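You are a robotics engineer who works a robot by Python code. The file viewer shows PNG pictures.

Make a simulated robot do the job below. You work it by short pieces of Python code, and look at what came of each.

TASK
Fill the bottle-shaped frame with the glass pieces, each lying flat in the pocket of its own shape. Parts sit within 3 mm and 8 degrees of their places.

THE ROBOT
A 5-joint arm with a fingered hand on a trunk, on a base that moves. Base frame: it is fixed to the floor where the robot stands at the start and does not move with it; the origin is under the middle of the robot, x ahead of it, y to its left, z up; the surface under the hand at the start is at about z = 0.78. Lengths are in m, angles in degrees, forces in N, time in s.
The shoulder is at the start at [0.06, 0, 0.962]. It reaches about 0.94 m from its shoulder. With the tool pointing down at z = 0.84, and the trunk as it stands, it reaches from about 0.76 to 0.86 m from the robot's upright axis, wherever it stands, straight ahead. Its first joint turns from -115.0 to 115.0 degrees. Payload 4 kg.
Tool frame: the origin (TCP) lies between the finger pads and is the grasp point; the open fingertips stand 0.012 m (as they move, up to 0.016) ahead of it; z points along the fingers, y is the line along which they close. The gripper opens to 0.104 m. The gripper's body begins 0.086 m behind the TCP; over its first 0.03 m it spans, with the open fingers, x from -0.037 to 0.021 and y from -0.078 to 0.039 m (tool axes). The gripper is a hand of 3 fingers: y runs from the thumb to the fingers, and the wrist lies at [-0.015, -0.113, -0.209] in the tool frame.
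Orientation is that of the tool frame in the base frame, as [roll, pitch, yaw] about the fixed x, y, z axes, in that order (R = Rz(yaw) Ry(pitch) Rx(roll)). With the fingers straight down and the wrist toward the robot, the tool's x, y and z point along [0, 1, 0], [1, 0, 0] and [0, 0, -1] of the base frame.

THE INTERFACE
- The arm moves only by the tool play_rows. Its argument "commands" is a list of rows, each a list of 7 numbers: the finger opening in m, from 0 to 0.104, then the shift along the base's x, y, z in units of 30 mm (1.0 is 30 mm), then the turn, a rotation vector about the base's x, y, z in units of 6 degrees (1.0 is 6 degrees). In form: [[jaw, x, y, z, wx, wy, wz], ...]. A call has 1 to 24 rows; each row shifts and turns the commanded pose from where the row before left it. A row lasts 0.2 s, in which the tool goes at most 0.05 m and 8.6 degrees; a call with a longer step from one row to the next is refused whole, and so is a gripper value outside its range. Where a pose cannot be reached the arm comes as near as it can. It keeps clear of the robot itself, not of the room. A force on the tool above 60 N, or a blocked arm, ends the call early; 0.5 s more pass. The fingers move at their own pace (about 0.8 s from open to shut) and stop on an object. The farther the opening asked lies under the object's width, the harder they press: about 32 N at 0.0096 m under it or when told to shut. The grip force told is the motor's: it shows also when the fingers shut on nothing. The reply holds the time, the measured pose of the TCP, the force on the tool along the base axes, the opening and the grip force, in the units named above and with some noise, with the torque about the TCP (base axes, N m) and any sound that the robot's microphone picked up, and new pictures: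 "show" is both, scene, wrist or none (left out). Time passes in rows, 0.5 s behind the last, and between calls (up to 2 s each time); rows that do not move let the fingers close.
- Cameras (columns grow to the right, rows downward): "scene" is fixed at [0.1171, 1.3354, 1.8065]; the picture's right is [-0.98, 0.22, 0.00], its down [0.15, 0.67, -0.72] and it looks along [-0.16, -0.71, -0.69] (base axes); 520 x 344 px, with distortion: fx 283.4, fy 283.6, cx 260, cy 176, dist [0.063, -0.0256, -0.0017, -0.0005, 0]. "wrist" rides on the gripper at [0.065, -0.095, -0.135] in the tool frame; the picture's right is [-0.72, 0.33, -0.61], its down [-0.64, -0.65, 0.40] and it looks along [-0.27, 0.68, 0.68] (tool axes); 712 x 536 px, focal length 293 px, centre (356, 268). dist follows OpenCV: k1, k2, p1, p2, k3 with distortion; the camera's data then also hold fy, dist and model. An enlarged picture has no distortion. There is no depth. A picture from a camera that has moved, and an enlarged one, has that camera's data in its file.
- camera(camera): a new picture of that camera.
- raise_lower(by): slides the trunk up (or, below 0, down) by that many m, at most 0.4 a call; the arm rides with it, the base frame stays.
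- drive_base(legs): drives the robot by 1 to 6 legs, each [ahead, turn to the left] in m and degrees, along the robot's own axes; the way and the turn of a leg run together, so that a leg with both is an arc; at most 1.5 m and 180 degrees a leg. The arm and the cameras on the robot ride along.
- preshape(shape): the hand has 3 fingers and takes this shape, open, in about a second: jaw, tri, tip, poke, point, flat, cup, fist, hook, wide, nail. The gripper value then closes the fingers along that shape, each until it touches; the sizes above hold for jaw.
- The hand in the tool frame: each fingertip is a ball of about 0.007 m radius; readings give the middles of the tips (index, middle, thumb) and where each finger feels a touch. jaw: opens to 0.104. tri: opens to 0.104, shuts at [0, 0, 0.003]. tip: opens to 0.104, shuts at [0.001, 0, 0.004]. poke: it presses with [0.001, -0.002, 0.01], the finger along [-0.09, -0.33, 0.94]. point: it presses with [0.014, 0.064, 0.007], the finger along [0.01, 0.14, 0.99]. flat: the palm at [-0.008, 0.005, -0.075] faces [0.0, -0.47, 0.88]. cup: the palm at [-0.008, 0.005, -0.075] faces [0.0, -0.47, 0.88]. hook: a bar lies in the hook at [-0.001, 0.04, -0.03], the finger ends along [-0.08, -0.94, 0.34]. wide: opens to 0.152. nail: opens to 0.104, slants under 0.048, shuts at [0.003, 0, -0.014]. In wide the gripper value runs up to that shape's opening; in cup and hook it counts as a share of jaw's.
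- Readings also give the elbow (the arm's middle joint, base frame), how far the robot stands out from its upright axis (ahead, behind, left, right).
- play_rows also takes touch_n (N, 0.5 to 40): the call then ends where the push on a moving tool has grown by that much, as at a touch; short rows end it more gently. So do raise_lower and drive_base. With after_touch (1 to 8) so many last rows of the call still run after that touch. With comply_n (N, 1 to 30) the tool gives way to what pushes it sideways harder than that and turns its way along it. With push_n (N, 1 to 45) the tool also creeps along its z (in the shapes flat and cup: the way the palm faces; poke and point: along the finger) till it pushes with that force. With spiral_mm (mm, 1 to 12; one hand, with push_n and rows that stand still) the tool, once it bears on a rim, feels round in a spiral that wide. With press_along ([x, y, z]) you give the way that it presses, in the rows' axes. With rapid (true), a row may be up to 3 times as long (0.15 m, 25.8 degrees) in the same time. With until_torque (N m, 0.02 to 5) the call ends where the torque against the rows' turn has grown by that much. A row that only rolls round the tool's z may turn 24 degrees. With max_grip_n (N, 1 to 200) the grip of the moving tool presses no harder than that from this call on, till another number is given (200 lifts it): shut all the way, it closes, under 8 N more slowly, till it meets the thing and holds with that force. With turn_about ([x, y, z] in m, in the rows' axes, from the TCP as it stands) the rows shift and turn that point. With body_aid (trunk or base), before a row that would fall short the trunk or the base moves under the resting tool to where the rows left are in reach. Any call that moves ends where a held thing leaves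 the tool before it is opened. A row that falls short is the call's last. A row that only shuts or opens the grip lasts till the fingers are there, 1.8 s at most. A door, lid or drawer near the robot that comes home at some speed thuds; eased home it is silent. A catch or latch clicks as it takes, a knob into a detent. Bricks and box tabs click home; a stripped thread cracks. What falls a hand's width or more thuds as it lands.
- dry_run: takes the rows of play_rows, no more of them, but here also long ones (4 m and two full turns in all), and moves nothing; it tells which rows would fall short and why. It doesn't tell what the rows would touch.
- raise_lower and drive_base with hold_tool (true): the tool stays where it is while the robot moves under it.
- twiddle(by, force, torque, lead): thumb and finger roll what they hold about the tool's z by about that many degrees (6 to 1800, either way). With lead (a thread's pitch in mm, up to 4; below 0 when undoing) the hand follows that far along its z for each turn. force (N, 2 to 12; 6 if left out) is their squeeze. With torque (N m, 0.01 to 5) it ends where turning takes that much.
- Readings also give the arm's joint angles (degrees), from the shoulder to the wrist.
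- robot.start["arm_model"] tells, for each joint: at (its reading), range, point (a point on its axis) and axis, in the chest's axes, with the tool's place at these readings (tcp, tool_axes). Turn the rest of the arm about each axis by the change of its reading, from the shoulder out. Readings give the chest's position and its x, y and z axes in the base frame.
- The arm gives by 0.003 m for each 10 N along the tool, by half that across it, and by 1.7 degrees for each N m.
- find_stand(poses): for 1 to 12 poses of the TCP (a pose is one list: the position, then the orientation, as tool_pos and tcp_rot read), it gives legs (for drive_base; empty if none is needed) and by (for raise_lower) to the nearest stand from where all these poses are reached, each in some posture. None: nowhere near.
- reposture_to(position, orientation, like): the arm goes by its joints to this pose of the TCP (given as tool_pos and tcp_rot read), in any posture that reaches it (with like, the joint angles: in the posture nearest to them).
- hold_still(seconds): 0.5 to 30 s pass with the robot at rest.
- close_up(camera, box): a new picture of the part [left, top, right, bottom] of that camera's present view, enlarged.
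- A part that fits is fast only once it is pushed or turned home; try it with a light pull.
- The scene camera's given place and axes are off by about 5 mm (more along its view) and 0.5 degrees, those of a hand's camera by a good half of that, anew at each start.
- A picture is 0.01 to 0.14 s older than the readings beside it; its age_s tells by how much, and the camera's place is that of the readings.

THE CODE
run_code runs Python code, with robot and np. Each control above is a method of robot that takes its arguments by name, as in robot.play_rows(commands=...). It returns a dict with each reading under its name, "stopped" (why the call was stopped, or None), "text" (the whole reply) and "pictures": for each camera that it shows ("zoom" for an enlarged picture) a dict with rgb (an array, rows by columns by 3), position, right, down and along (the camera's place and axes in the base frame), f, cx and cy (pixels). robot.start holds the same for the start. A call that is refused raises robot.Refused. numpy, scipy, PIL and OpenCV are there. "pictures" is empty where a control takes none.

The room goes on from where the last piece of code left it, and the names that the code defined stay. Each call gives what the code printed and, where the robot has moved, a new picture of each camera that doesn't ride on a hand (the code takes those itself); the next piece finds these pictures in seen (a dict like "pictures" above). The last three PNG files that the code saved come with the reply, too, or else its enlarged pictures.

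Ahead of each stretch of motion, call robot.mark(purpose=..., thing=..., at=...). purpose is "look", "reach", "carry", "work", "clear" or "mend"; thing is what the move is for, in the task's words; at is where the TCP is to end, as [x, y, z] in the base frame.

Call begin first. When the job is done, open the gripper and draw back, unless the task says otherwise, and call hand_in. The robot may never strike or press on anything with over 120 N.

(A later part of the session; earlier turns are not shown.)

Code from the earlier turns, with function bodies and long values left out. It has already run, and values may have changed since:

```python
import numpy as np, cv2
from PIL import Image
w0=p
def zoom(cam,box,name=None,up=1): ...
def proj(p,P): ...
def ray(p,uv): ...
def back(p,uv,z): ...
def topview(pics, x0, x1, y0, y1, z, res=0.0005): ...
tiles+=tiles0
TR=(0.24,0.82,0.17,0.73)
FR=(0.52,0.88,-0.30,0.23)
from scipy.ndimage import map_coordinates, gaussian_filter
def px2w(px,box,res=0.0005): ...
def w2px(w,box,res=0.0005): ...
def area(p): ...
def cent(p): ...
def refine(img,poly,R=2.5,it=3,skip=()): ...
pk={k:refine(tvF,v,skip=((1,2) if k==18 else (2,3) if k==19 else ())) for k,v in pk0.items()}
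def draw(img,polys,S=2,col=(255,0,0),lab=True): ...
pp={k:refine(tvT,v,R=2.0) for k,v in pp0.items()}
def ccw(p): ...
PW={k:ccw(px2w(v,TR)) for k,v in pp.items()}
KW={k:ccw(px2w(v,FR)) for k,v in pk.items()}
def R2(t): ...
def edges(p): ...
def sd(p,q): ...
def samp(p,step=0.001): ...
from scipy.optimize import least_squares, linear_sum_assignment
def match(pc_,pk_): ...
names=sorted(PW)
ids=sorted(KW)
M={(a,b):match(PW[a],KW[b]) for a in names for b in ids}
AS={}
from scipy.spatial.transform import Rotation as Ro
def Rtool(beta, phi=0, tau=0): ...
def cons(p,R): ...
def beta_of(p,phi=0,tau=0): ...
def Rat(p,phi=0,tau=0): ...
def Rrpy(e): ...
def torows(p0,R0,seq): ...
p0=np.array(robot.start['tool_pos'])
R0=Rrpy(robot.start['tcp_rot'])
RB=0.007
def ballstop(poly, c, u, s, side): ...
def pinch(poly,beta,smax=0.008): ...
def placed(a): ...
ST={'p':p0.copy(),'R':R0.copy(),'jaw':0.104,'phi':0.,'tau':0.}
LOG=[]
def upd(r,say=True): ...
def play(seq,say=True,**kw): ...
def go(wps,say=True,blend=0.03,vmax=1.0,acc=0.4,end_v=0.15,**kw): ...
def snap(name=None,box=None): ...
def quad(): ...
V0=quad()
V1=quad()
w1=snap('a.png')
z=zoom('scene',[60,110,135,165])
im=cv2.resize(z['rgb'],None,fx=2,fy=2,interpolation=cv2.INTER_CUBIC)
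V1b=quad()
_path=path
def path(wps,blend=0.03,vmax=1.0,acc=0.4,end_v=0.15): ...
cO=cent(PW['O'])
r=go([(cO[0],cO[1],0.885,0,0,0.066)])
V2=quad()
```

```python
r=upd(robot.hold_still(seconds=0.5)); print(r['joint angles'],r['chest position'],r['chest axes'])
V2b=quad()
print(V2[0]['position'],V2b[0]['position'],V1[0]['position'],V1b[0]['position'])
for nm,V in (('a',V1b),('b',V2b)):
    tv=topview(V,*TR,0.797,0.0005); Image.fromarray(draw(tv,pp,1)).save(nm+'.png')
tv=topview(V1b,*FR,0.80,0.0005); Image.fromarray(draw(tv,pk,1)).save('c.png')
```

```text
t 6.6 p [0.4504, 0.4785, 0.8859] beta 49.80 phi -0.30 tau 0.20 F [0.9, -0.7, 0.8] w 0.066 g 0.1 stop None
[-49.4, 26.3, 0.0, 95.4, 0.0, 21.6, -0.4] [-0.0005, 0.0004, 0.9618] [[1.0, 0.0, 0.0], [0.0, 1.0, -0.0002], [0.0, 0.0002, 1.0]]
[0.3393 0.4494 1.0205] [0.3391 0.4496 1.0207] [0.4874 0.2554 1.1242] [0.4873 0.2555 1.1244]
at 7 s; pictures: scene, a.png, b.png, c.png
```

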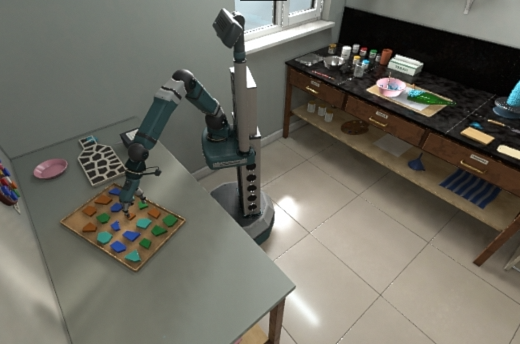

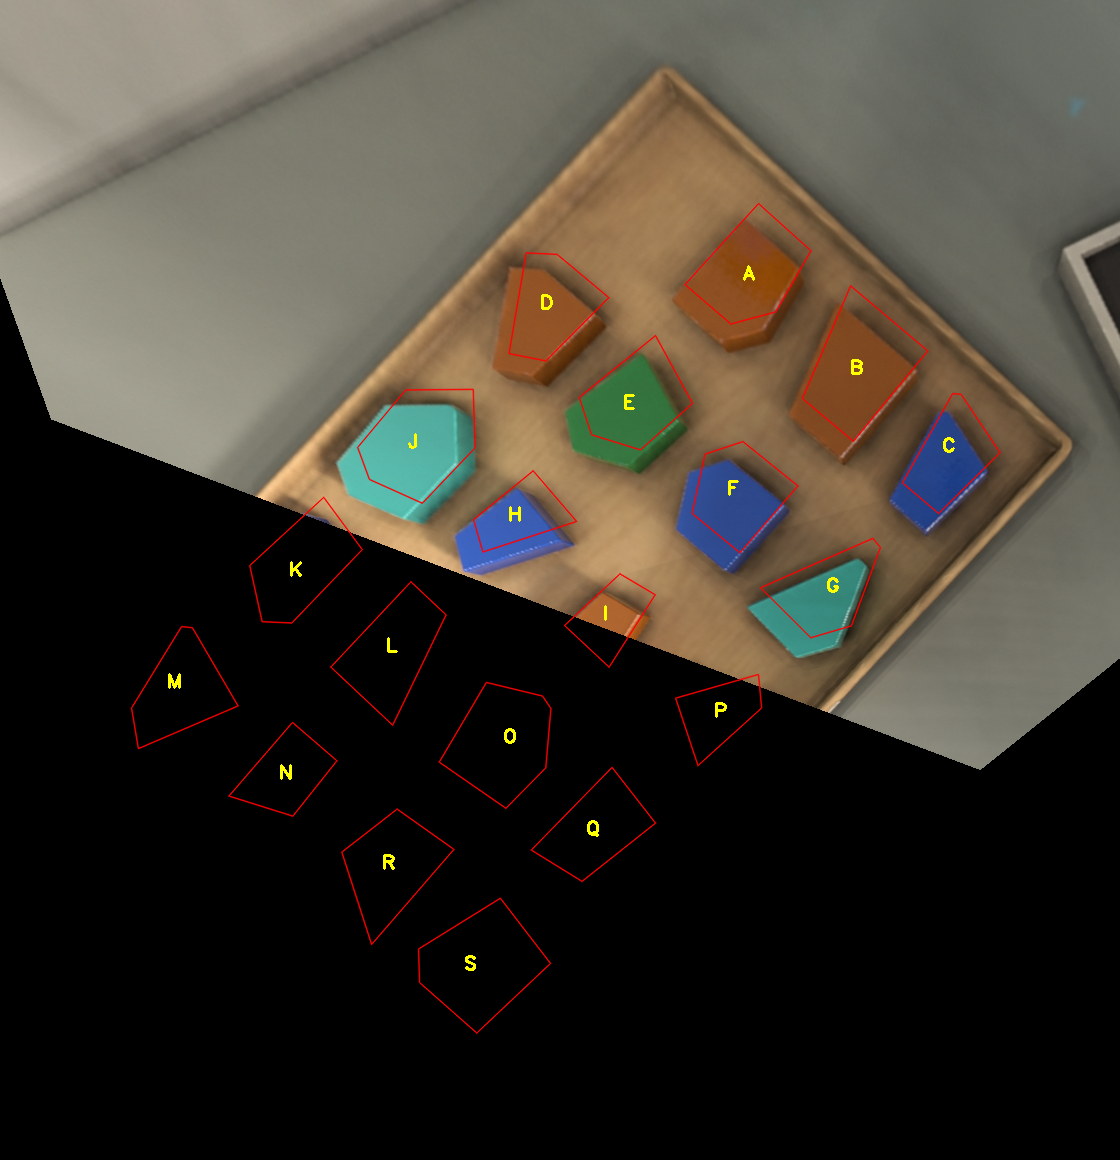

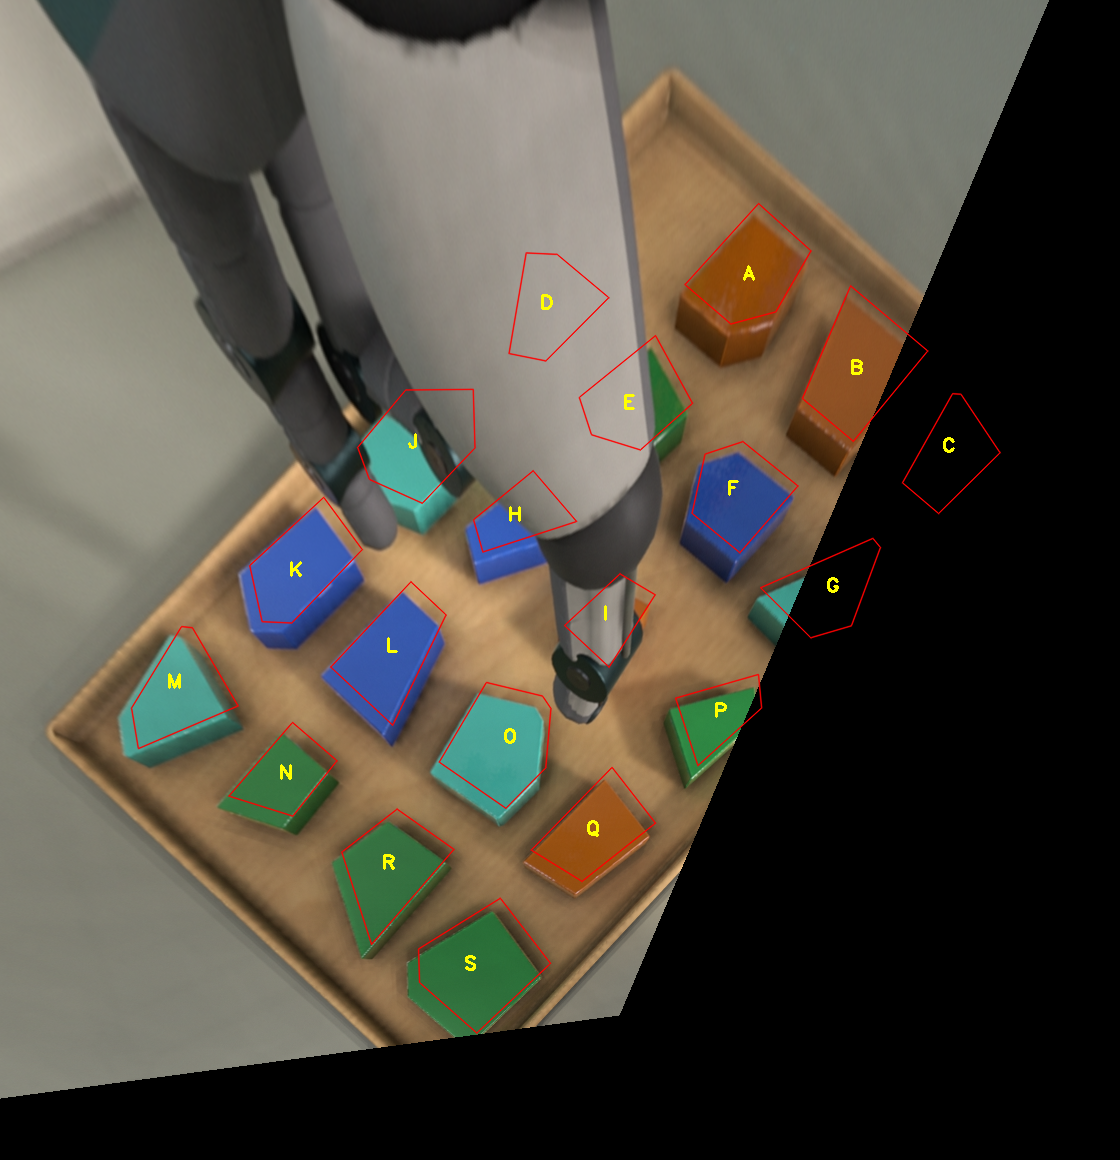

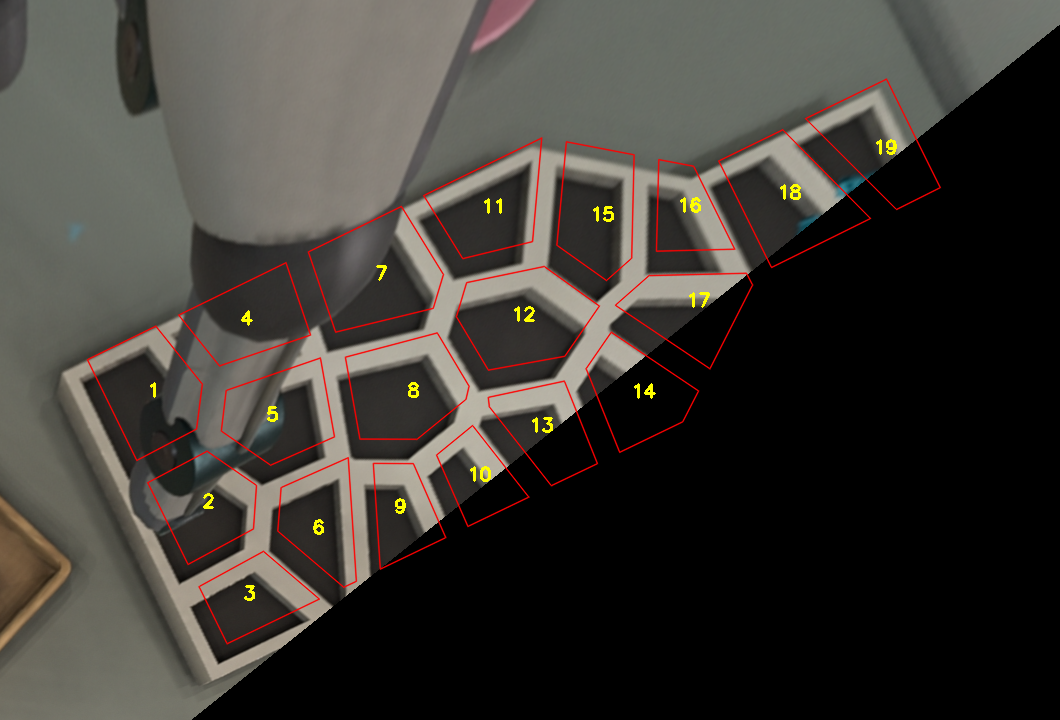

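```python
CAL={'wrist':np.zeros(6),'scene':np.zeros(6)}
class View:
    def __init__(s,tiles,kind):
        s.tiles=tiles; s.kind=kind; t=tiles[0]
        s.pos0=np.array(t['position'],float); A=np.array([t['right'],t['down'],t['along']]).T
        U,_,Vt=np.linalg.svd(A); s.R0=U@Vt; s.d=np.zeros(6)
        s.tp=t.get('tp'); s.tR=t.get('tR'); s.tips=t.get('tips')
        s.im=[t['rgb'].astype(np.float32) for t in tiles]
    def pose(s,c=None,d=None):
        x=(CAL[s.kind] if c is None else c)+(s.d if d is None else d)
        return s.pos0+s.R0@x[:3], s.R0@Ro.from_rotvec(x[3:]).as_matrix()
    def uv(s,P):
        o,R=s.pose(); q=(np.asarray(P)-o)@R; return q[...,:2]/np.maximum(q[...,2:],1e-4)
    def color(s,P):
        uv=s.uv(P); sh=uv.shape[:-1]; uv=uv.reshape(-1,2); acc=np.zeros((len(uv),3)); W=np.zeros(len(uv))
        for t,im in zip(s.tiles,s.im):
            u=t['cx']+t['f']*uv[:,0]; v=t['cy']+t['f']*uv[:,1]; h,w=im.shape[:2]
            m=np.clip(np.minimum(np.minimum(u,w-u),np.minimum(v,h-v))-2,0,20)*(t['f']/1000)**4; k=m>0
            if k.any():
                acc[k]+=np.stack([map_coordinates(im[...,c],[v[k]-.5,u[k]-.5],order=1) for c in range(3)],-1)*m[k,None]; W[k]+=m[k]
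        return (acc/np.maximum(W,1e-9)[:,None]).reshape(*sh,3),(W>0).reshape(sh)
    def top(s,box,z,res=0.0005):
        X,Y=np.meshgrid(np.arange(box[1],box[0],-res),np.arange(box[3],box[2],-res),indexing='ij')
        return s.color(np.stack([X,Y,np.full_like(X,z)],-1))[0].clip(0,255).astype(np.uint8)
    def back(s,uv,z,c=None,d=None):
        o,R=s.pose(c,d); r=np.c_[uv,np.ones(len(uv))]@R.T; return o+r*((z-o[2])/r[:,2])[:,None]
def edge_pts(poly,step=0.002,margin=0.003):
    t,n,d,L=edges(poly); o=[]
    for i in range(len(poly)):
        if L[i]<2*margin+0.001: continue
        for s_ in np.linspace(margin,L[i]-margin,max(2,int((L[i]-2*margin)/step))): o.append((i,*(poly[i]+t[i]*s_)))
    o=np.array(o); idx=o[:,0].astype(int); return idx,o[:,1:],n[idx]
def find_edges(V,P,N,R,kind,col=None):
    # P: 3-D points on the edge, N: 3-D outward directions; returns offsets and a mask
    oo=np.arange(-R-0.0012,R+0.00121,0.0001)
    c,ok=V.color(P[:,None]+oo[None,:,None]*N[:,None]); ok=ok.all(1)
    if kind=='rim': f=c.mean(-1)
    else:
        u=col/np.linalg.norm(col); f=np.linalg.norm(c-(c@u)[...,None]*u,axis=-1)
    f=gaussian_filter(f,(0,2)); g=f[:,8:]-f[:,:-8]; og=oo[4:-4]; m=np.abs(og)<=R
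    k=np.argmax(np.where(m,g,-1e9),1); ar=np.arange(len(P)); gm=g[ar,k]
    w=np.clip(g-0.55*gm[:,None],0,None)*(np.abs(og[None]-og[k][:,None])<0.001); o=(w*og).sum(1)/np.maximum(w.sum(1),1e-9)
    ok&=(np.abs(og[k])<R-0.00015)
    ci=c[ar,np.clip(k+4-11,0,len(oo)-1)]; co=c[ar,np.clip(k+4+11,0,len(oo)-1)]
    if kind=='rim': ok&=(gm>8)&(co.mean(-1)>115)&(co[:,0]>co[:,2])&(co[:,0]-co[:,2]<45)&(np.ptp(ci,axis=1)<35)
    else: ok&=(gm>3)&((ci@u)/np.maximum(np.linalg.norm(ci,axis=1),1)>0.975)
    return o,ok,co
G={'zf':0.80,'zp':0.797,'th':0.012}
def obs_piece(V,poly,zt,th,R,need_warm=False):
    idx,q,n=edge_pts(poly); o_,_=V.pose()
    near=((o_[:2]-q)*n).sum(1)>0
    P=np.c_[q,np.where(near,zt-th,zt)]; N=np.c_[n,np.zeros(len(n))]
    c=cent(poly); cols,okc=V.color(np.c_[c+(q-c)*0.6,np.full(len(q),zt)])
    if okc.sum()<5: return None
    sat=np.ptp(cols,axis=1)/np.maximum(cols.max(1),1); k=okc&(sat>0.33)
    if k.sum()<5: return None
    col=np.median(cols[k],0)
    o,ok,co=find_edges(V,P,N,R,'piece',col)
    if need_warm: ok&=(co[:,0]>co[:,2]*1.3)
    return idx[ok],V.uv(P+o[:,None]*N)[ok],near[ok]
def obs_rim(V,poly,z,R):
    idx,q,n=edge_pts(poly); P=np.c_[q,np.full(len(q),z)]; N=np.c_[n,np.zeros(len(n))]
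    o,ok,co=find_edges(V,P,N,R,'rim'); return idx[ok],V.uv(P+o[:,None]*N)[ok]
VS=View(tiles,'scene'); Vw=[View(V0,'wrist'),View(V1b,'wrist'),View(V2b,'wrist')]
# first guess from the pictures: shift the scene outlines onto the wrist views
uvP={a:VS.uv(np.c_[p,np.full(len(p),0.797)]) for a,p in PW.items()}; uvK={a:VS.uv(np.c_[p,np.full(len(p),0.80)]) for a,p in KW.items()}
def pt(V,px,box,z): return V.uv(np.r_[px2w(px,box),z])
cor=[('f',[(VS,(88,358)),(Vw[0],(77,381)),(Vw[1],(79,380))],FR,0.80),('f',[(VS,(541,139)),(Vw[0],(527,162)),(Vw[1],(532,161))],FR,0.80),
('f',[(VS,(189,563)),(Vw[0],(175,585)),(Vw[1],(179,584))],FR,0.80),('f',[(VS,(886,80)),(Vw[1],(876,103))],FR,0.80),('f',[(VS,(552,485)),(Vw[0],(538,508))],FR,0.80),
('p',[(VS,(758,204)),(Vw[1],(745,221)),(Vw[2],(754,215))],TR,0.797),('p',[(VS,(850,286)),(Vw[1],(837,304)),(Vw[2],(845,298))],TR,0.797),('p',[(VS,(655,336)),(Vw[1],(641,352)),(Vw[2],(651,347))],TR,0.797),
('p',[(VS,(439,762)),(Vw[2],(430,773))],TR,0.797),('p',[(VS,(229,796)),(Vw[2],(218,805))],TR,0.797),('p',[(VS,(323,498)),(Vw[2],(315,508))],TR,0.797),('p',[(VS,(500,898)),(Vw[2],(492,910))],TR,0.797),('p',[(VS,(405,390)),(Vw[1],(386,405))],TR,0.797)]
cor=[(k,[(V,pt(V,px,b,z)) for V,px in l]) for k,l,b,z in cor]
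SIG={'wrist':np.r_[[0.003]*3,[0.005]*3],'scene':np.r_[0.005,0.005,0.01,[0.009]*3]}
def f(x):
    c={'wrist':x[:6],'scene':x[6:12]}; o=[x[:6]/SIG['wrist'],x[6:12]/SIG['scene']]
    for k,l in cor:
        Q=np.array([V.back(uv[None],x[12] if k=='f' else x[13],c[V.kind])[0,:2] for V,uv in l]); o.append(((Q-Q.mean(0))/0.0006).ravel())
    return np.concatenate(o)
s_=least_squares(f,np.r_[np.zeros(12),0.8,0.797],x_scale=1e-3); print(s_.x.round(4),np.sqrt(np.mean(s_.fun**2)))
CAL['wrist']=s_.x[:6]; CAL['scene']=s_.x[6:12]; G['zf'],G['zp']=s_.x[12:]
PW={a:VS.back(u,G['zp'])[:,:2] for a,u in uvP.items()}; KW={a:VS.back(u,G['zf'])[:,:2] for a,u in uvK.items()}
Image.fromarray(draw(Vw[2].top(TR,G['zp']),{a:w2px(p,TR) for a,p in PW.items()},1)).save('a.png')
Image.fromarray(draw(Vw[0].top(FR,G['zf']),{a:w2px(p,FR) for a,p in KW.items()},1)).save('b.png')
```

```text
[ 1.400e-03 -2.900e-03  6.000e-04 -2.700e-03 -9.000e-04 -3.000e-03
 -2.000e-03  3.800e-03  5.300e-03  1.800e-03  3.500e-03  1.800e-03
  8.042e-01  8.026e-01] 0.5217656400795367
at 7 s; pictures: a.png, b.png
```

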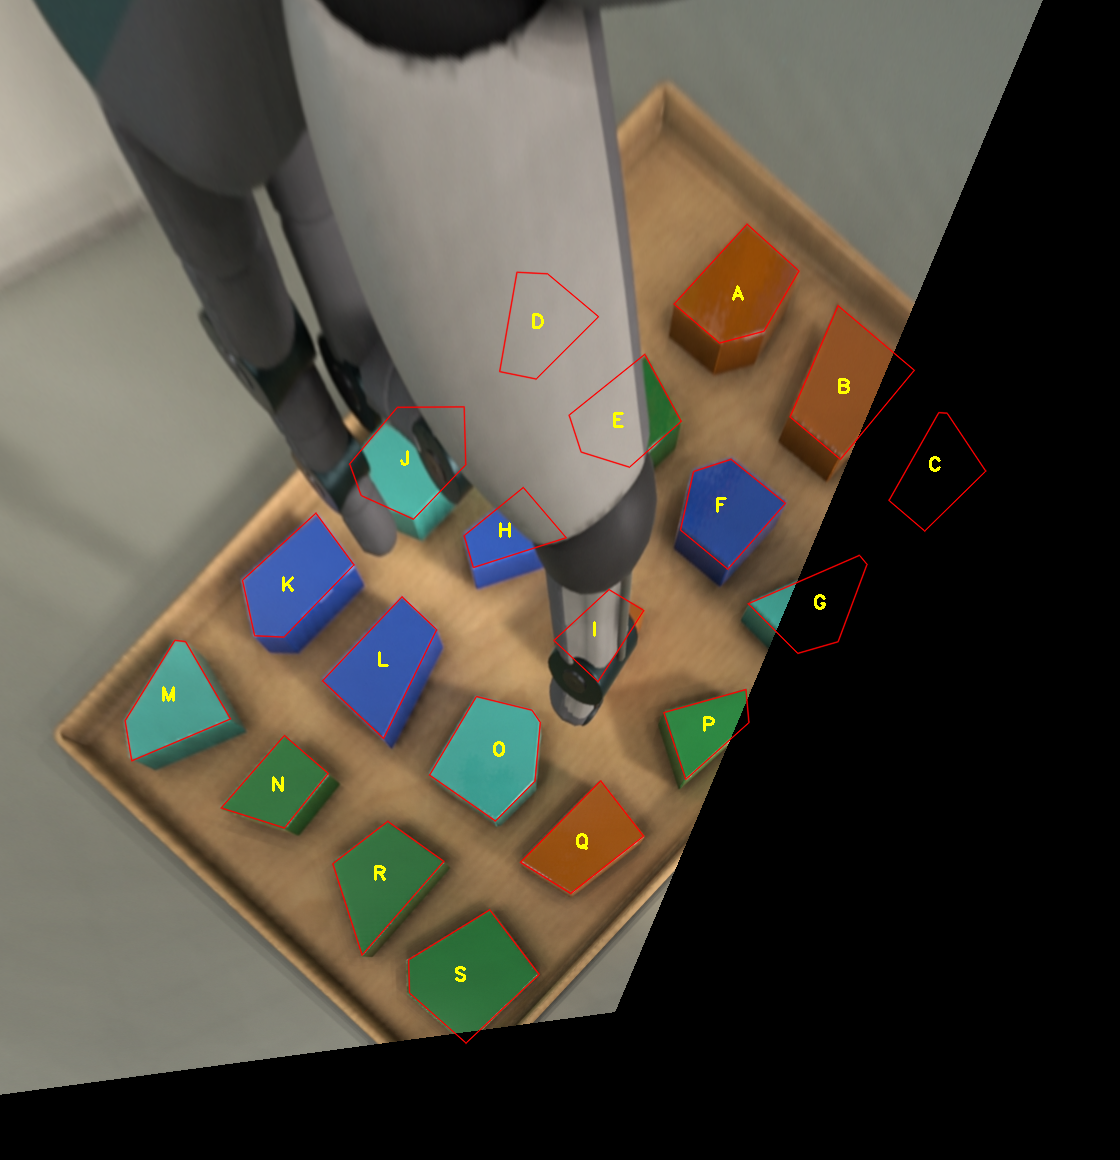

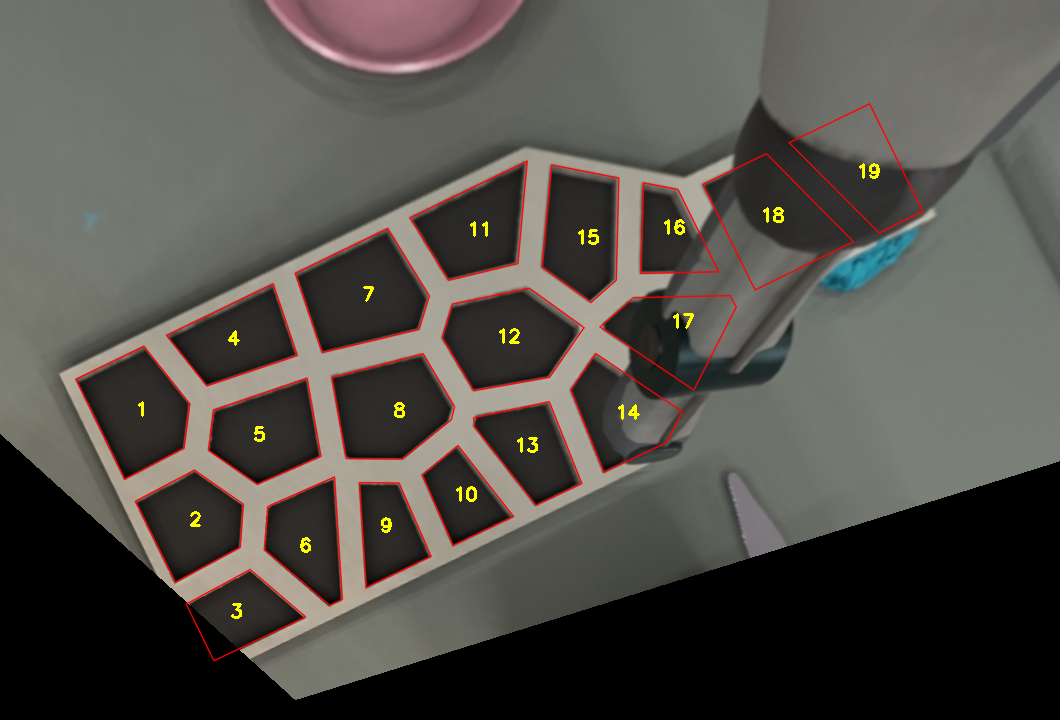

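```python
OBS=[]
def collect(V,pieces=(),pockets=(),R=0.0014):
    out=[]
    for a in pieces:
        o=obs_piece(V,PW[a],G['zp'],G['th'],R,need_warm=True)
        if o is not None and len(o[0])>5: out.append((V,('p',a),*o))
    for k in pockets:
        i,uv=obs_rim(V,KW[k],G['zf'],R)
        if len(i)>5: out.append((V,('k',k),i,uv,np.zeros(len(i),bool)))
    return out
from scipy.sparse import csr_matrix
def BA(OBS,extra=None,verbose=True):
    Vs=[]
    for o in OBS:
        if o[0] not in Vs: Vs.append(o[0])
    Vd=[V for V in Vs if V.kind=='wrist']
    keys={}; D={V:[] for V in Vs}
    for V,key,idx,uv,near in OBS:
        poly=PW0[key[1]] if key[0]=='p' else KW[key[1]]; t,n,d,L=edges(poly); mid=(poly+np.roll(poly,-1,0))/2
        e=np.array([keys.setdefault((key,i),len(keys)) for i in idx])
        D[V].append(np.c_[e,uv,np.where(near,2,1) if key[0]=='p' else np.zeros(len(e)),t[idx],n[idx],mid[idx]])
    D={V:np.vstack(v) for V,v in D.items()}; A=np.vstack([D[V] for V in Vs]); e=A[:,0].astype(int); ne=len(keys)
    sig=np.concatenate([np.full(len(D[V]),0.0005 if V.kind=='scene' else 0.0004) for V in Vs]); w=np.ones(len(A))
    def raw(x):
        c={'wrist':x[:6],'scene':x[6:12]}; zs=np.array([x[12],x[13],x[13]-x[14]]); Q=[]
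        for V in Vs:
            d=x[15+6*Vd.index(V):21+6*Vd.index(V)] if V in Vd else np.zeros(6)
            Q.append(V.back(D[V][:,1:3],zs[D[V][:,3].astype(int)],c[V.kind],d)[:,:2])
        Q=np.vstack(Q)-A[:,8:10]; s=(Q*A[:,4:6]).sum(1); o=(Q*A[:,6:8]).sum(1); W=(w*0.0004/sig)**2
        b=lambda v: np.bincount(e,W*v,ne)
        S0,S1,S2,T0,T1=b(1)+1e-6,b(s),b(s*s)+2e-6,b(o),b(o*s); det=S0*S2-S1*S1
        a0=(S2*T0-S1*T1)/det; a1=(S0*T1-S1*T0)/det
        return o-a0[e]-a1[e]*s,a0,a1
    sv=np.r_[[0.0002]*3,[0.001]*3]
    def f(x):
        o=[x[:6]/SIG['wrist'],x[6:12]/SIG['scene'],(x[15:].reshape(-1,6)/sv).ravel(),raw(x)[0]*w/sig/2.0]
        if extra: o.append(extra(x))
        return np.concatenate(o)
    x=np.r_[CAL['wrist'],CAL['scene'],G['zf'],G['zp'],G['th'],np.concatenate([V.d for V in Vd])]
    for it in range(4):
        w=1/np.sqrt(1+(raw(x)[0]/0.0003)**2) if it else np.ones(len(A))
        s_=least_squares(f,x,x_scale=1e-3,max_nfev=6,diff_step=None); x=s_.x
    res,a0,a1=raw(x); cov=np.linalg.inv(s_.jac.T@s_.jac)
    CAL['wrist']=x[:6].copy(); CAL['scene']=x[6:12].copy(); G['zf'],G['zp'],G['th']=x[12:15]
    for i,V in enumerate(Vd): V.d=x[15+6*i:21+6*i].copy()
    if verbose: print('x',(x[:15]*1000).round(2),'\nsd',(np.sqrt(np.diag(cov))[:15]*1000).round(2),'med res mm %.3f'%(np.median(np.abs(res))*1000),len(res))
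    cnt=np.bincount(e,w,ne)
    for key in set(k[0] for k in keys):
        poly=PW0[key[1]] if key[0]=='p' else KW[key[1]]; t,n,d,L=edges(poly); mid=(poly+np.roll(poly,-1,0))/2; ln=[]
        have=[i for i in range(len(poly)) if (key,i) in keys and cnt[keys[key,i]]>=3]
        sh=np.linalg.lstsq(np.r_[n[have],0.1*np.eye(2)],np.r_[[a0[keys[key,i]] for i in have],0,0],rcond=None)[0] if have else np.zeros(2)
        for i in range(len(poly)):
            if i in have: j=keys[key,i]; ln.append((mid[i]+a0[j]*n[i],t[i]+a1[j]*n[i]))
            else: ln.append((mid[i]+sh,t[i]))
        new=np.array([ln[i-1][0]+np.linalg.solve(np.array([ln[i-1][1],-ln[i][1]]).T,ln[i][0]-ln[i-1][0])[0]*ln[i-1][1] for i in range(len(poly))])
        if key[0]=='p': PW0[key[1]]=new
        else: KW[key[1]]=new
    return x
PW0={a:p.copy() for a,p in PW.items()}
for it in range(2):
    OBS=collect(VS,names,ids)+collect(Vw[0],(),[1,2,3,4,5,6,7,8,9,10,11,12,13,15])+collect(Vw[1],'ABCDEFGHJ',[3,6,8,9,10,11,12,13,15,16,18])+collect(Vw[2],'ABFKLMNOPQRS')
    x=BA(OBS); PW={a:p.copy() for a,p in PW0.items()}
print([ (V.d*1000).round(2) for V in Vw])
for a in names:
    M[a,AS[a]]=match(PW[a],KW[AS[a]]); e,x=M[a,AS[a]]; print(a,AS[a],'rms %.2f rot %.1f gap %.2f'%(e,np.degrees(x[0]),x[3]*1000),cent(PW[a]).round(4),cent(KW[AS[a]]).round(4))
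Image.fromarray(draw(VS.top(TR,G['zp']),{a:w2px(p,TR) for a,p in PW.items()},2,lab=False)[340:2140,180:2060]).save('a.png')
```

```text
x [ 3.6000e-01 -1.2200e+00  1.1100e+00  1.9000e-01  6.0500e+00 -1.3700e+00
  1.6800e+00 -1.5000e+00  5.8600e+00 -2.5700e+00  1.0100e+00  3.7500e+00
  8.0370e+02  8.0265e+02  1.2020e+01] 
sd [1.99 1.74 2.19 2.03 1.62 1.87 3.36 2.33 5.   0.82 1.93 1.92 2.88 2.87
 0.22] med res mm 0.074 4604
x [ 2.1000e-01 -8.9000e-01  9.1000e-01  1.0000e-01  6.4800e+00 -1.4900e+00
  1.6800e+00 -1.9800e+00  6.7800e+00 -2.6900e+00  9.4000e-01  3.8000e+00
  8.0388e+02  8.0279e+02  1.2010e+01] 
sd [1.99 1.73 2.18 2.02 1.6  1.87 3.36 2.32 4.99 0.82 1.93 1.92 2.88 2.87
 0.22] med res mm 0.073 4624
[array([ 0.04, -0.02, -0.03, -0.39,  0.45,  0.55]), array([-0.07,  0.02,  0.06,  0.31, -0.55, -0.41]), array([ 0.03, -0.01, -0.02,  0.08,  0.35, -0.2 ])]
A 1 rms 0.08 rot 68.1 gap 1.02 [0.6771 0.3587] [0.6759 0.1599]
B 18 rms 0.09 rot -113.9 gap 0.83 [0.6291 0.3049] [ 0.7699 -0.1569]
C 13 rms 0.22 rot 67.1 gap 0.86 [0.5849 0.2608] [ 0.656  -0.0364]
D 14 rms 0.08 rot -113.6 gap 1.16 [0.6589 0.4579] [ 0.6738 -0.0814]
E 5 rms 0.08 rot -18.6 gap 0.88 [0.6129 0.416 ] [0.6647 0.0951]
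F 2 rms 0.13 rot -112.4 gap 0.88 [0.5659 0.3652] [0.6193 0.1324]
G 6 rms 0.10 rot -110.0 gap 0.64 [0.5178 0.3222] [0.6112 0.0748]
H 9 rms 0.15 rot -104.7 gap 0.88 [0.5554 0.4733] [0.6147 0.0347]
I 10 rms 0.07 rot 70.2 gap 0.88 [0.5045 0.4291] [ 0.632  -0.0028]
J 12 rms 0.14 rot -36.2 gap 1.01 [0.5924 0.5234] [ 0.712  -0.0255]
K 15 rms 1.02 rot 47.1 gap 1.84 [0.5297 0.5818] [ 0.7659 -0.0624]
L 19 rms 0.18 rot -111.1 gap 1.26 [0.4883 0.537 ] [ 0.7966 -0.2016]
M 17 rms 0.08 rot -57.0 gap 1.05 [0.4691 0.6426] [ 0.7152 -0.1078]
N 3 rms 0.25 rot 157.5 gap 1.31 [0.4284 0.5895] [0.5737 0.1087]
O 8 rms 0.17 rot -45.5 gap 0.82 [0.443  0.4838] [0.6769 0.0336]
P 16 rms 0.12 rot 73.4 gap 1.08 [0.4569 0.3762] [ 0.7634 -0.1066]
Q 4 rms 0.16 rot -19.4 gap 1.05 [0.4003 0.4373] [0.7121 0.11  ]
R 11 rms 0.07 rot 157.0 gap 0.87 [0.381  0.5377] [ 0.7682 -0.01  ]
S 7 rms 0.19 rot 162.2 gap 1.16 [0.3334 0.4948] [0.7342 0.0469]
at 7 s; pictures: a.png
```

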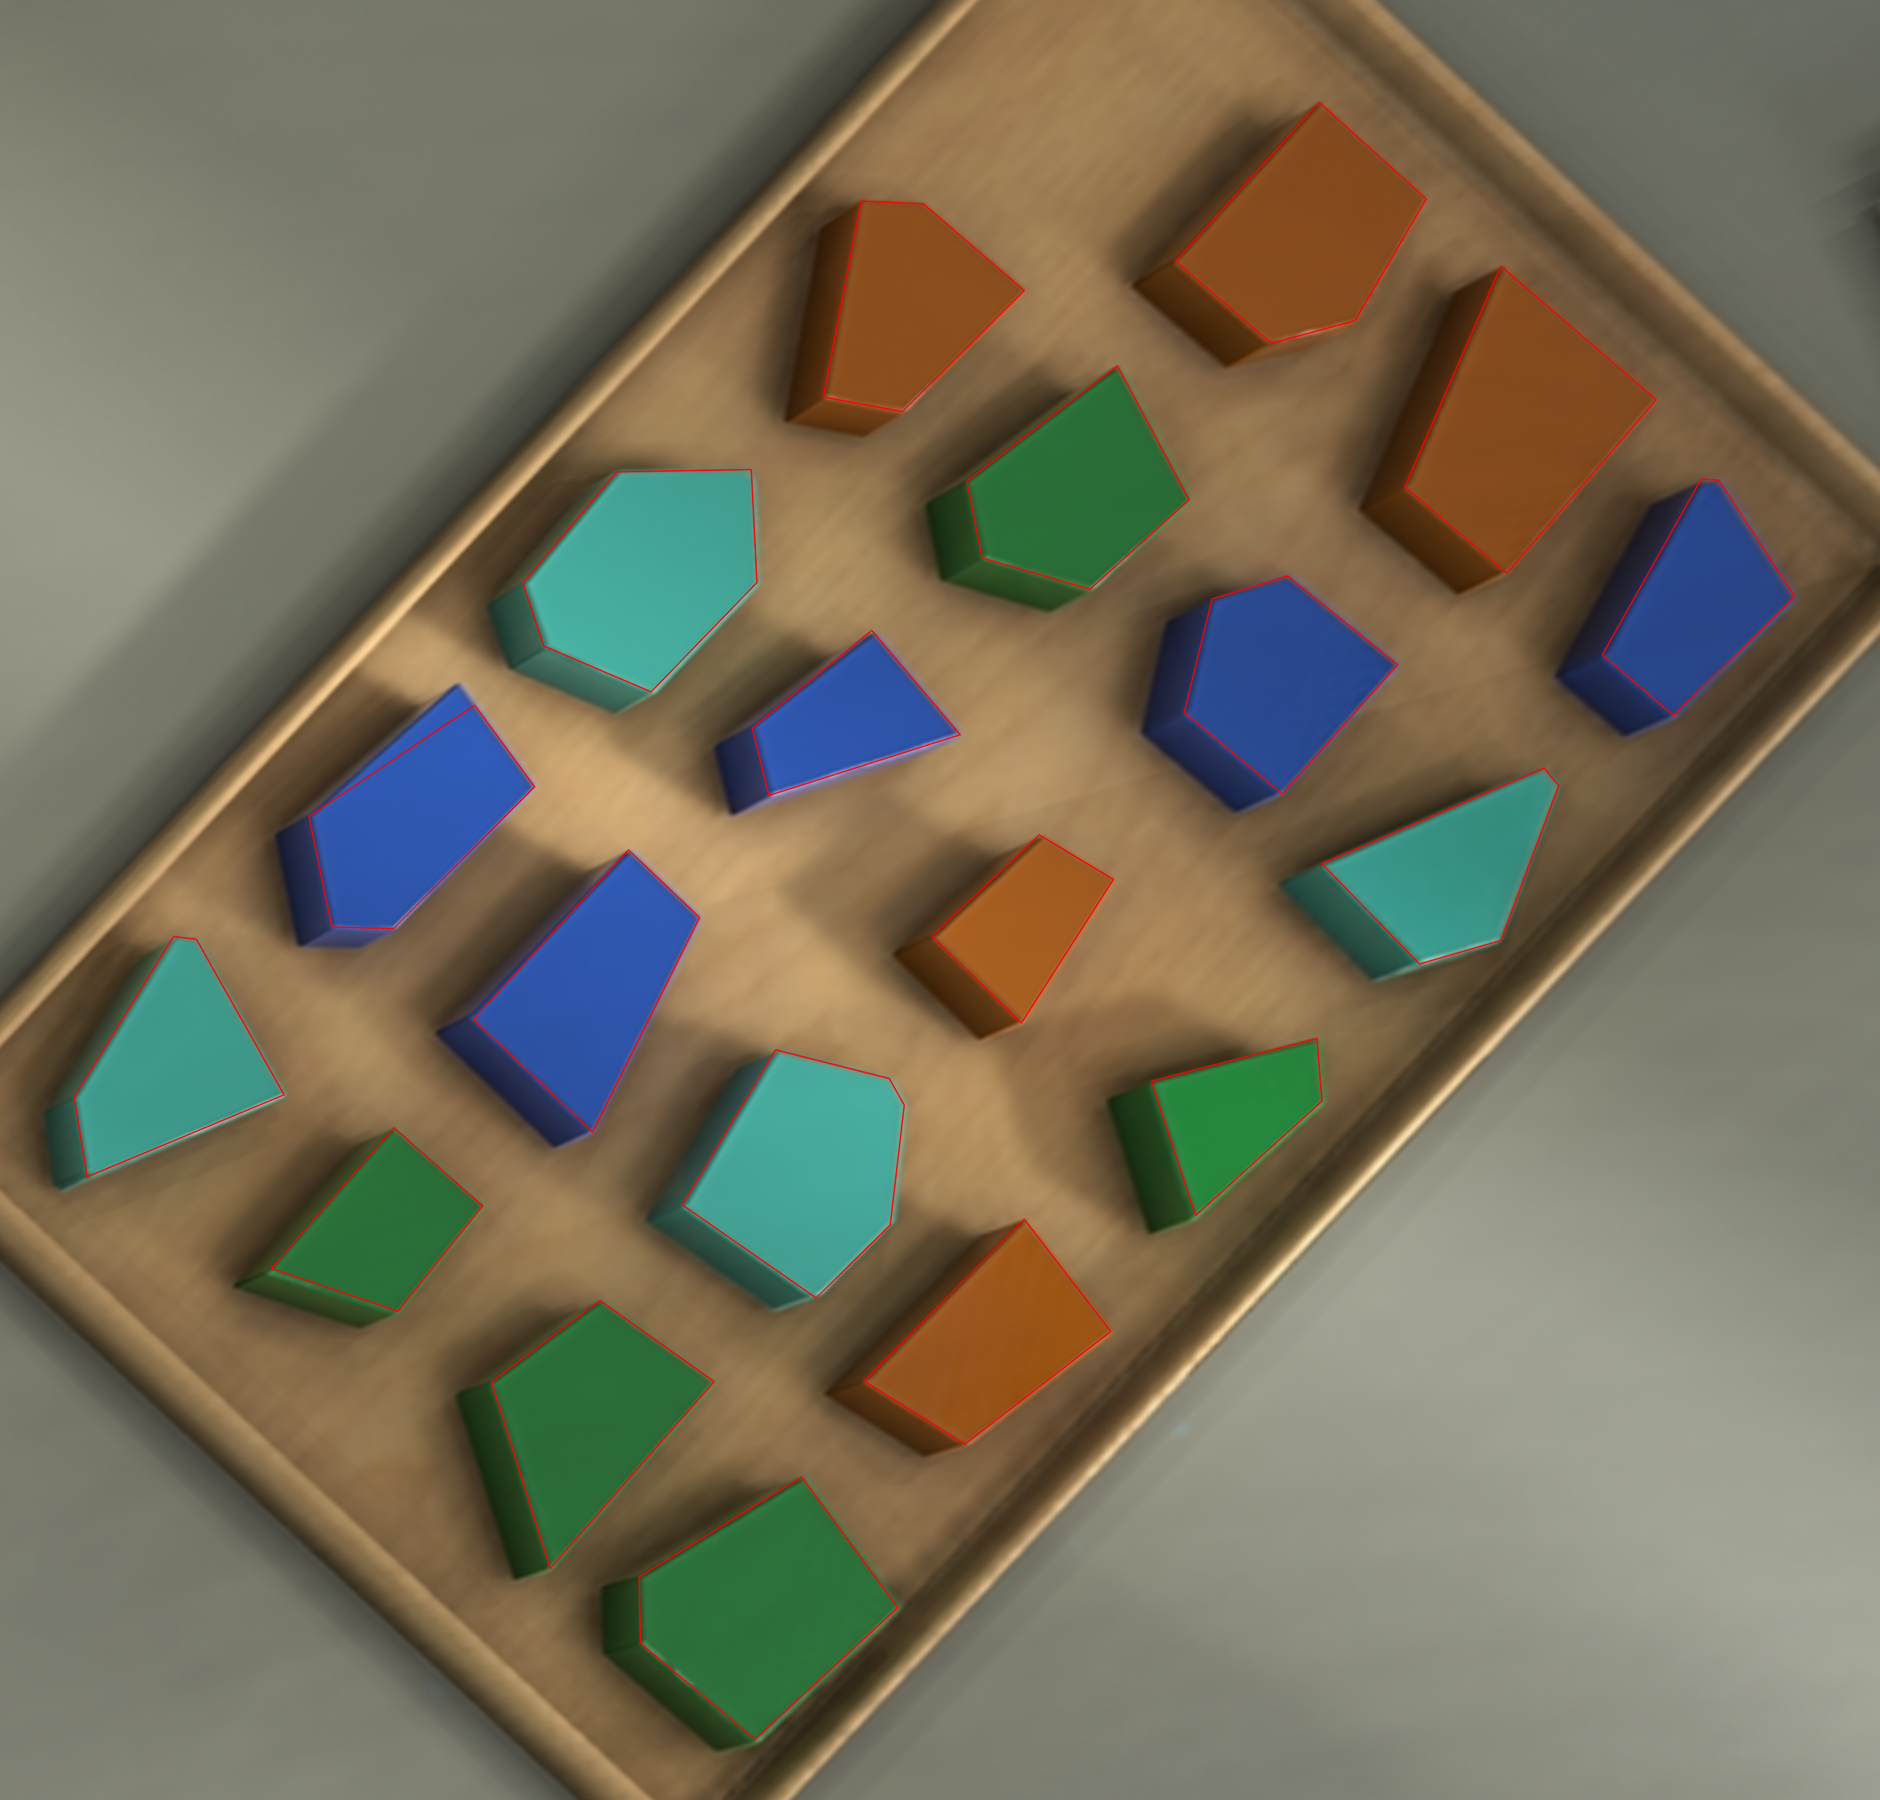

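```python
def inset(poly,g):
    t,n,d,L=edges(poly); return np.array([np.linalg.solve(np.array([n[i-1],n[i]]),[d[i-1]-g,d[i]-g]) for i in range(len(poly))])
def shapes():
    global SH,KC
    KC={k:cent(p) for k,p in KW.items()}; SH={a:inset(KW[AS[a]],0.001)-KC[AS[a]] for a in names}
shapes()
def poly_at(a,q): return SH[a]@R2(np.radians(q[2])).T+q[:2]
def fit2d(a,q,Vs,zt,Rs=(0.002,0.0012),say=False):
    q=np.array(q,float)
    for R in Rs:
        poly=poly_at(a,q); I=[];Q=[]
        for V in Vs:
            o=obs_piece(V,poly,zt,G['th'],R)
            if o is None or len(o[0])<3: continue
            I.append(o[0]); Q.append(V.back(o[1],np.where(o[2],zt-G['th'],zt))[:,:2])
        I=np.concatenate(I); Q=np.vstack(Q)
        def f(x):
            t,n,d,L=edges(poly_at(a,x[:3])); return ((Q*n[I]).sum(1)-d[I]-x[3])*1000
        s_=least_squares(lambda x:np.r_[f(x),x[3]*8000],np.r_[q,0],loss='cauchy',f_scale=0.3,x_scale=[1e-3,1e-3,1,1e-3]); q=s_.x[:3]
    e=f(s_.x); info=(len(e),round(float(np.mean(np.abs(e)<0.4)),2),round(float(np.median(np.abs(e))),2),sorted(set(I[np.abs(e)<0.4].tolist())))
    if say: print(a,q.round(4),info)
    return q,info
POSE={}
for a in names:
    x=M[a,AS[a]][1]; th=-x[0] if a!='K' else -np.radians(42.3)
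    q=np.r_[cent(PW[a])-R2(th)@x[1:3],np.degrees(th)]
    POSE[a],_=fit2d(a,q,[VS],G['zp'],(0.003,0.002,0.0012),True)
print(robot.dry_run(commands=[[0.066,0,0,0,0,0,0]]))
for phi in (-6,-3,0,3,6):
    b=beta_of([*POSE['O'][:2],0.8],phi); print(phi,round(b,1),np.round(pinch(poly_at('O',POSE['O']),b),4))
```

```text
A [  0.6772   0.359  -68.2162] (65, 0.88, 0.13, [0, 1, 2, 3, 4])
B [  0.6293   0.3049 113.7862] (86, 0.99, 0.1, [0, 1, 2, 3])
C [  0.5848   0.2609 -66.97  ] (40, 1.0, 0.03, [1, 2, 3])
D [  0.659    0.4579 113.7228] (64, 0.95, 0.06, [0, 1, 2, 3, 4])
E [ 0.6122  0.4151 18.4292] (55, 0.76, 0.07, [0, 2, 3])
F [  0.566    0.3653 112.2068] (54, 1.0, 0.06, [0, 1, 2, 3, 4])
G [  0.5177   0.3227 109.7808] (61, 0.97, 0.09, [0, 2, 3, 4])
H [  0.5615   0.469  114.0292] (5, 0.8, 0.07, [1, 3])
I [  0.5045   0.4291 -70.2005] (52, 1.0, 0.05, [0, 1, 2, 3])
J [ 0.5924  0.5232 36.1078] (56, 0.95, 0.11, [0, 1, 2, 3, 5])
K [  0.5316   0.5807 -43.5918] (60, 0.87, 0.1, [2, 3, 4])
L [  0.488    0.537  110.2381] (56, 0.98, 0.04, [0, 1, 2, 3])
M [ 0.4695  0.6429 57.7435] (49, 0.98, 0.13, [0, 3, 4])
N [   0.4279    0.59   -157.0452] (25, 1.0, 0.02, [2, 3])
O [ 0.4431  0.4838 45.3336] (57, 1.0, 0.09, [0, 1, 3, 4, 5])
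P [  0.4567   0.3765 -73.7485] (40, 0.97, 0.07, [1, 2, 3])
Q [ 0.4004  0.4373 19.6672] (70, 1.0, 0.13, [0, 1, 2, 3])
R [   0.3808    0.5378 -156.9609] (60, 0.98, 0.03, [1, 2, 3])
S [   0.3334    0.4947 -162.3048] (41, 1.0, 0.07, [1, 3, 4])
{'stopped': None, 'text': 'every row is in reach\nfingertips at the last pose, as now bent (base frame): [[0.476, 0.509, 0.881], [0.455, 0.47, 0.933], [0.424, 0.447, 0.883]]', 'every row is in reach': '', 'fingertips at the last pose, as now bent (base frame)': [[0.476, 0.509, 0.881], [0.455, 0.47, 0.933], [0.424, 0.447, 0.883]], 'pictures': {}}
-6 58.7 [ 1.80383e+01  1.38383e+01  6.00000e-03  4.30000e-03  4.53000e-02
 -1.10000e-03]
-3 54.5 [ 1.24195e+01  9.61950e+00  4.00000e-03  4.60000e-03  4.54000e-02
 -1.30000e-03]
0 50.2 [ 9.8207e+00  8.6131e+00  1.0000e-03  3.9000e-03  4.6100e-02 -1.3000e-03]
3 46.0 [ 1.28643e+01  1.28643e+01  0.00000e+00  5.20000e-03  4.66000e-02
 -1.00000e-03]
6 41.8 [ 1.70519e+01  1.70519e+01  0.00000e+00  7.50000e-03  4.73000e-02
 -7.00000e-04]
at 7 s; pictures: scene
```

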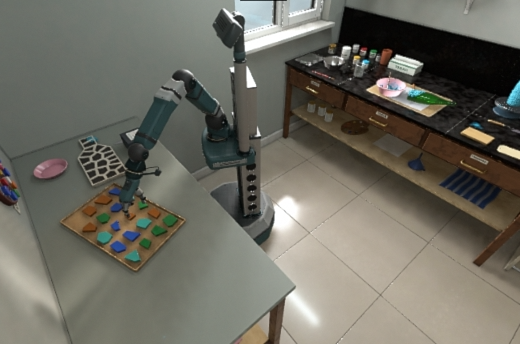

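```python
POSE['H']=np.r_[cent(PW['H']),104.7]; POSE['K']=np.r_[0.5308,0.5815,-42.3]; POSE['E']=np.r_[cent(PW['E']),18.6]
def pdist(poly,q):
    a=poly; b=np.roll(poly,-1,0); t=np.clip(((q-a)*(b-a)).sum(1)/((b-a)**2).sum(1),0,1)
    d=np.linalg.norm(a+(b-a)*t[:,None]-q,axis=1).min(); return -d if sd(poly,q[None])[0]<0 else d
def uvec(b): return np.array([np.cos(np.radians(b)),np.sin(np.radians(b))])
def clear(a,xy,beta,opening,others=None):
    o=[]
    for sg in (1,-1):
        q=xy+sg*uvec(beta)*(opening/2+RB+0.0005)
        o.append(min([(round((pdist(poly_at(b,POSE[b]),q)-RB)*1000,1),b) for b in (others or names) if b!=a]))
    return o
def grasp_at(a,phi,smax=0.008):
    poly=poly_at(a,POSE[a]); c=cent(poly); xy=c
    for _ in range(2):
        b=beta_of([*xy,0.8],phi); sc,ang,s,room,w,m=pinch(poly,b,smax); xy=c+s*uvec(b+90)+m*uvec(b)
    return xy,b,w,ang,room,s
xy,b,w,ang,room,s=grasp_at('O',0); print(xy,b,w,clear('O',xy,b,w+0.009))
op=round(w+0.009,4)
robot.mark(purpose='reach',thing='glass piece (teal hexagon)',at=[*xy,0.803])
r=go([(*xy,0.84,0,0,op),(*xy,0.812,0,0,op)],vmax=0.6); print(r['fingertips'])
Va=View(quad(),'wrist'); snap('a.png',[200,200,480,480])
print(fit2d('O',POSE['O'],[Va],G['zp'],say=True))
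```

```text
[0.44072821 0.48401459] 50.31330113731229 0.04586768640534457 [(np.float64(11.3), 'L'), (np.float64(4.2), 'Q')]
t 7.8 p [0.4426, 0.4852, 0.8104] beta 50.40 phi -0.00 tau 0.20 F [-0.1, -0.7, -0.2] w 0.054 g 0.1 stop None
   off mm [ 1.9  1.2 -1.6]
[[0.0, 0.034, 0.0045], [-0.009, -0.0039, -0.0462], [0.0, -0.0355, 0.0034]]
O [ 0.4427  0.4835 45.1984] (43, 0.95, 0.06, [0, 3, 4, 5])
(array([ 0.44273173,  0.48354836, 45.19838398]), (43, 0.95, 0.06, [0, 3, 4, 5]))
at 8 s; pictures: scene, a.png
```

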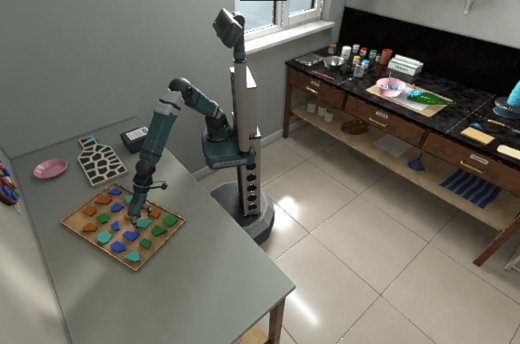

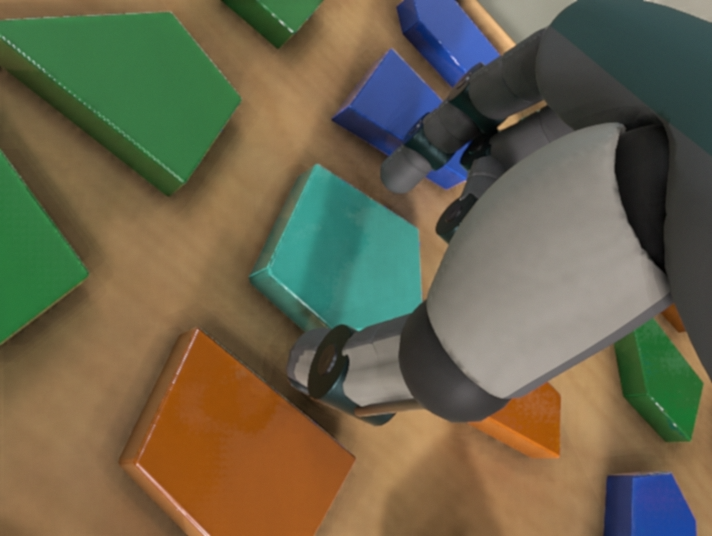

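```python
for i in range(3):
    r=upd(robot.hold_still(seconds=0.5)); print(r['joint angles'],r['chest position'])
print(xy, robot.dry_run(commands=[[op,0,0,0,0,0,0]])['text'])
print([(ST['p']+ST['R']@np.array(t)).round(4) for t in r['fingertips']])
```

```text
t 8.3 p [0.4426, 0.4852, 0.8107] beta 50.40 phi -0.00 tau 0.20 F [-0.2, 0.7, 0.4] w 0.054 g 0.1 stop None
[-50.4, 32.6, 0.0, 98.9, 0.0, 11.6, -0.1] [-0.0005, 0.0004, 0.9618]
t 8.8 p [0.4426, 0.4852, 0.8108] beta 50.40 phi -0.00 tau 0.20 F [0.1, -0.3, -0.8] w 0.054 g 0.0 stop None
[-50.4, 32.6, 0.0, 98.9, 0.0, 11.6, -0.1] [-0.0005, 0.0004, 0.9618]
t 9.3 p [0.4426, 0.4852, 0.8108] beta 50.40 phi -0.00 tau 0.20 F [-0.5, -0.1, 0.9] w 0.054 g 0.1 stop None
[-50.4, 32.6, 0.0, 98.9, 0.0, 11.6, -0.1] [-0.0005, 0.0004, 0.9618]
[0.44072821 0.48401459] every row is in reach
fingertips at the last pose, as now bent (base frame): [[0.462, 0.51, 0.808], [0.445, 0.475, 0.859], [0.418, 0.457, 0.809]]
[array([0.4643, 0.5114, 0.8062]), array([0.4472, 0.4766, 0.857 ]), array([0.42  , 0.4578, 0.8075])]
at 9 s; pictures: scene
```

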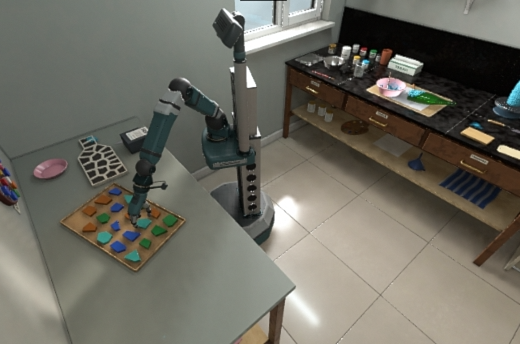

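```python
def cmd_pos():
    k='fingertips at the last pose, as now bent (base frame)'; o=[]
    for d in np.arange(-0.00045,0.0005,0.0001):
        o.append(np.array(robot.dry_run(commands=[[ST['jaw'],d/0.03,d/0.03,d/0.03,0,0,0]])[k])-d)
    o=np.mean(o,0); return (o-np.array(ST['r']['fingertips'])@ST['R'].T).mean(0)
print(cmd_pos().round(4))
def line(p,phi,tau,jaw,step,n=None):
    a=np.array([*ST['p'],ST['phi'],ST['tau']]); b=np.array([*p,phi,tau])
    n=n or max(1,int(np.ceil(max(np.linalg.norm((b-a)[:3])/step,np.abs(b-a)[3:].max()/3))))
    return [(q[:3],Rat(q[:3],q[3],q[4]),jaw) for q in [a+(b-a)*(i+1)/n for i in range(n)]]
seq=[(np.r_[xy,z],Rat(np.r_[xy,z]),op) for z in np.r_[0.8085,np.arange(0.807,0.7945,-0.001)]]
r=play(seq,touch_n=2.0); print(r['text']); print(cmd_pos().round(4))
```

```text
[0.4406 0.4841 0.8122]
t 12.9 p [0.4392, 0.4845, 0.7967] beta 50.40 phi 0.10 tau -0.30 F [-0.2, -0.2, 0.7] w 0.055 g 0.0 stop stopped in row 14: the force on the tool changed by as much as was asked; the commanded pose now lies on the row's line, as far along as the tool got
time_s: 12.9
tool_pos: [0.4392, 0.4845, 0.7967]
tcp_rot: [179.7, -0.1, 140.4]
force: [-0.2, -0.2, 0.7]
wrist_torque: [-0.01, 0.01, 0.01]
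width: 0.055
grip_force: 0.0
shape: tip
fingertips: [[0.0002, 0.0349, 0.0034], [-0.009, -0.0039, -0.0462], [-0.0007, -0.0363, 0.003]]
touch: [-, -, [0.0039, -0.0392, 0.0123]]
joint angles: [-50.5, 33.4, 0.0, 100.4, 0.0, 9.0, 0.2]
elbow: [0.2002, 0.1687, 1.2239]
joints allow a turn about the tool's z of: [0.0, 0.0]
trunk travel left (down, up): [-0.475, 0.515]
robot x, y, heading: [0.0024, -0.0015, -0.2]
stands out: [0.482, 0.286, 0.533, 0.326]
chest position: [-0.0005, 0.0004, 0.9618]
chest axes: [[1.0, 0.0, 0.0], [0.0, 1.0, -0.0002], [0.0, 0.0002, 1.0]]
stopped in row 14: the force on the tool changed by as much as was asked; the commanded pose now lies on the row's line, as far along as the tool got
[0.4386 0.4831 0.7969]
at 13 s; pictures: scene
```

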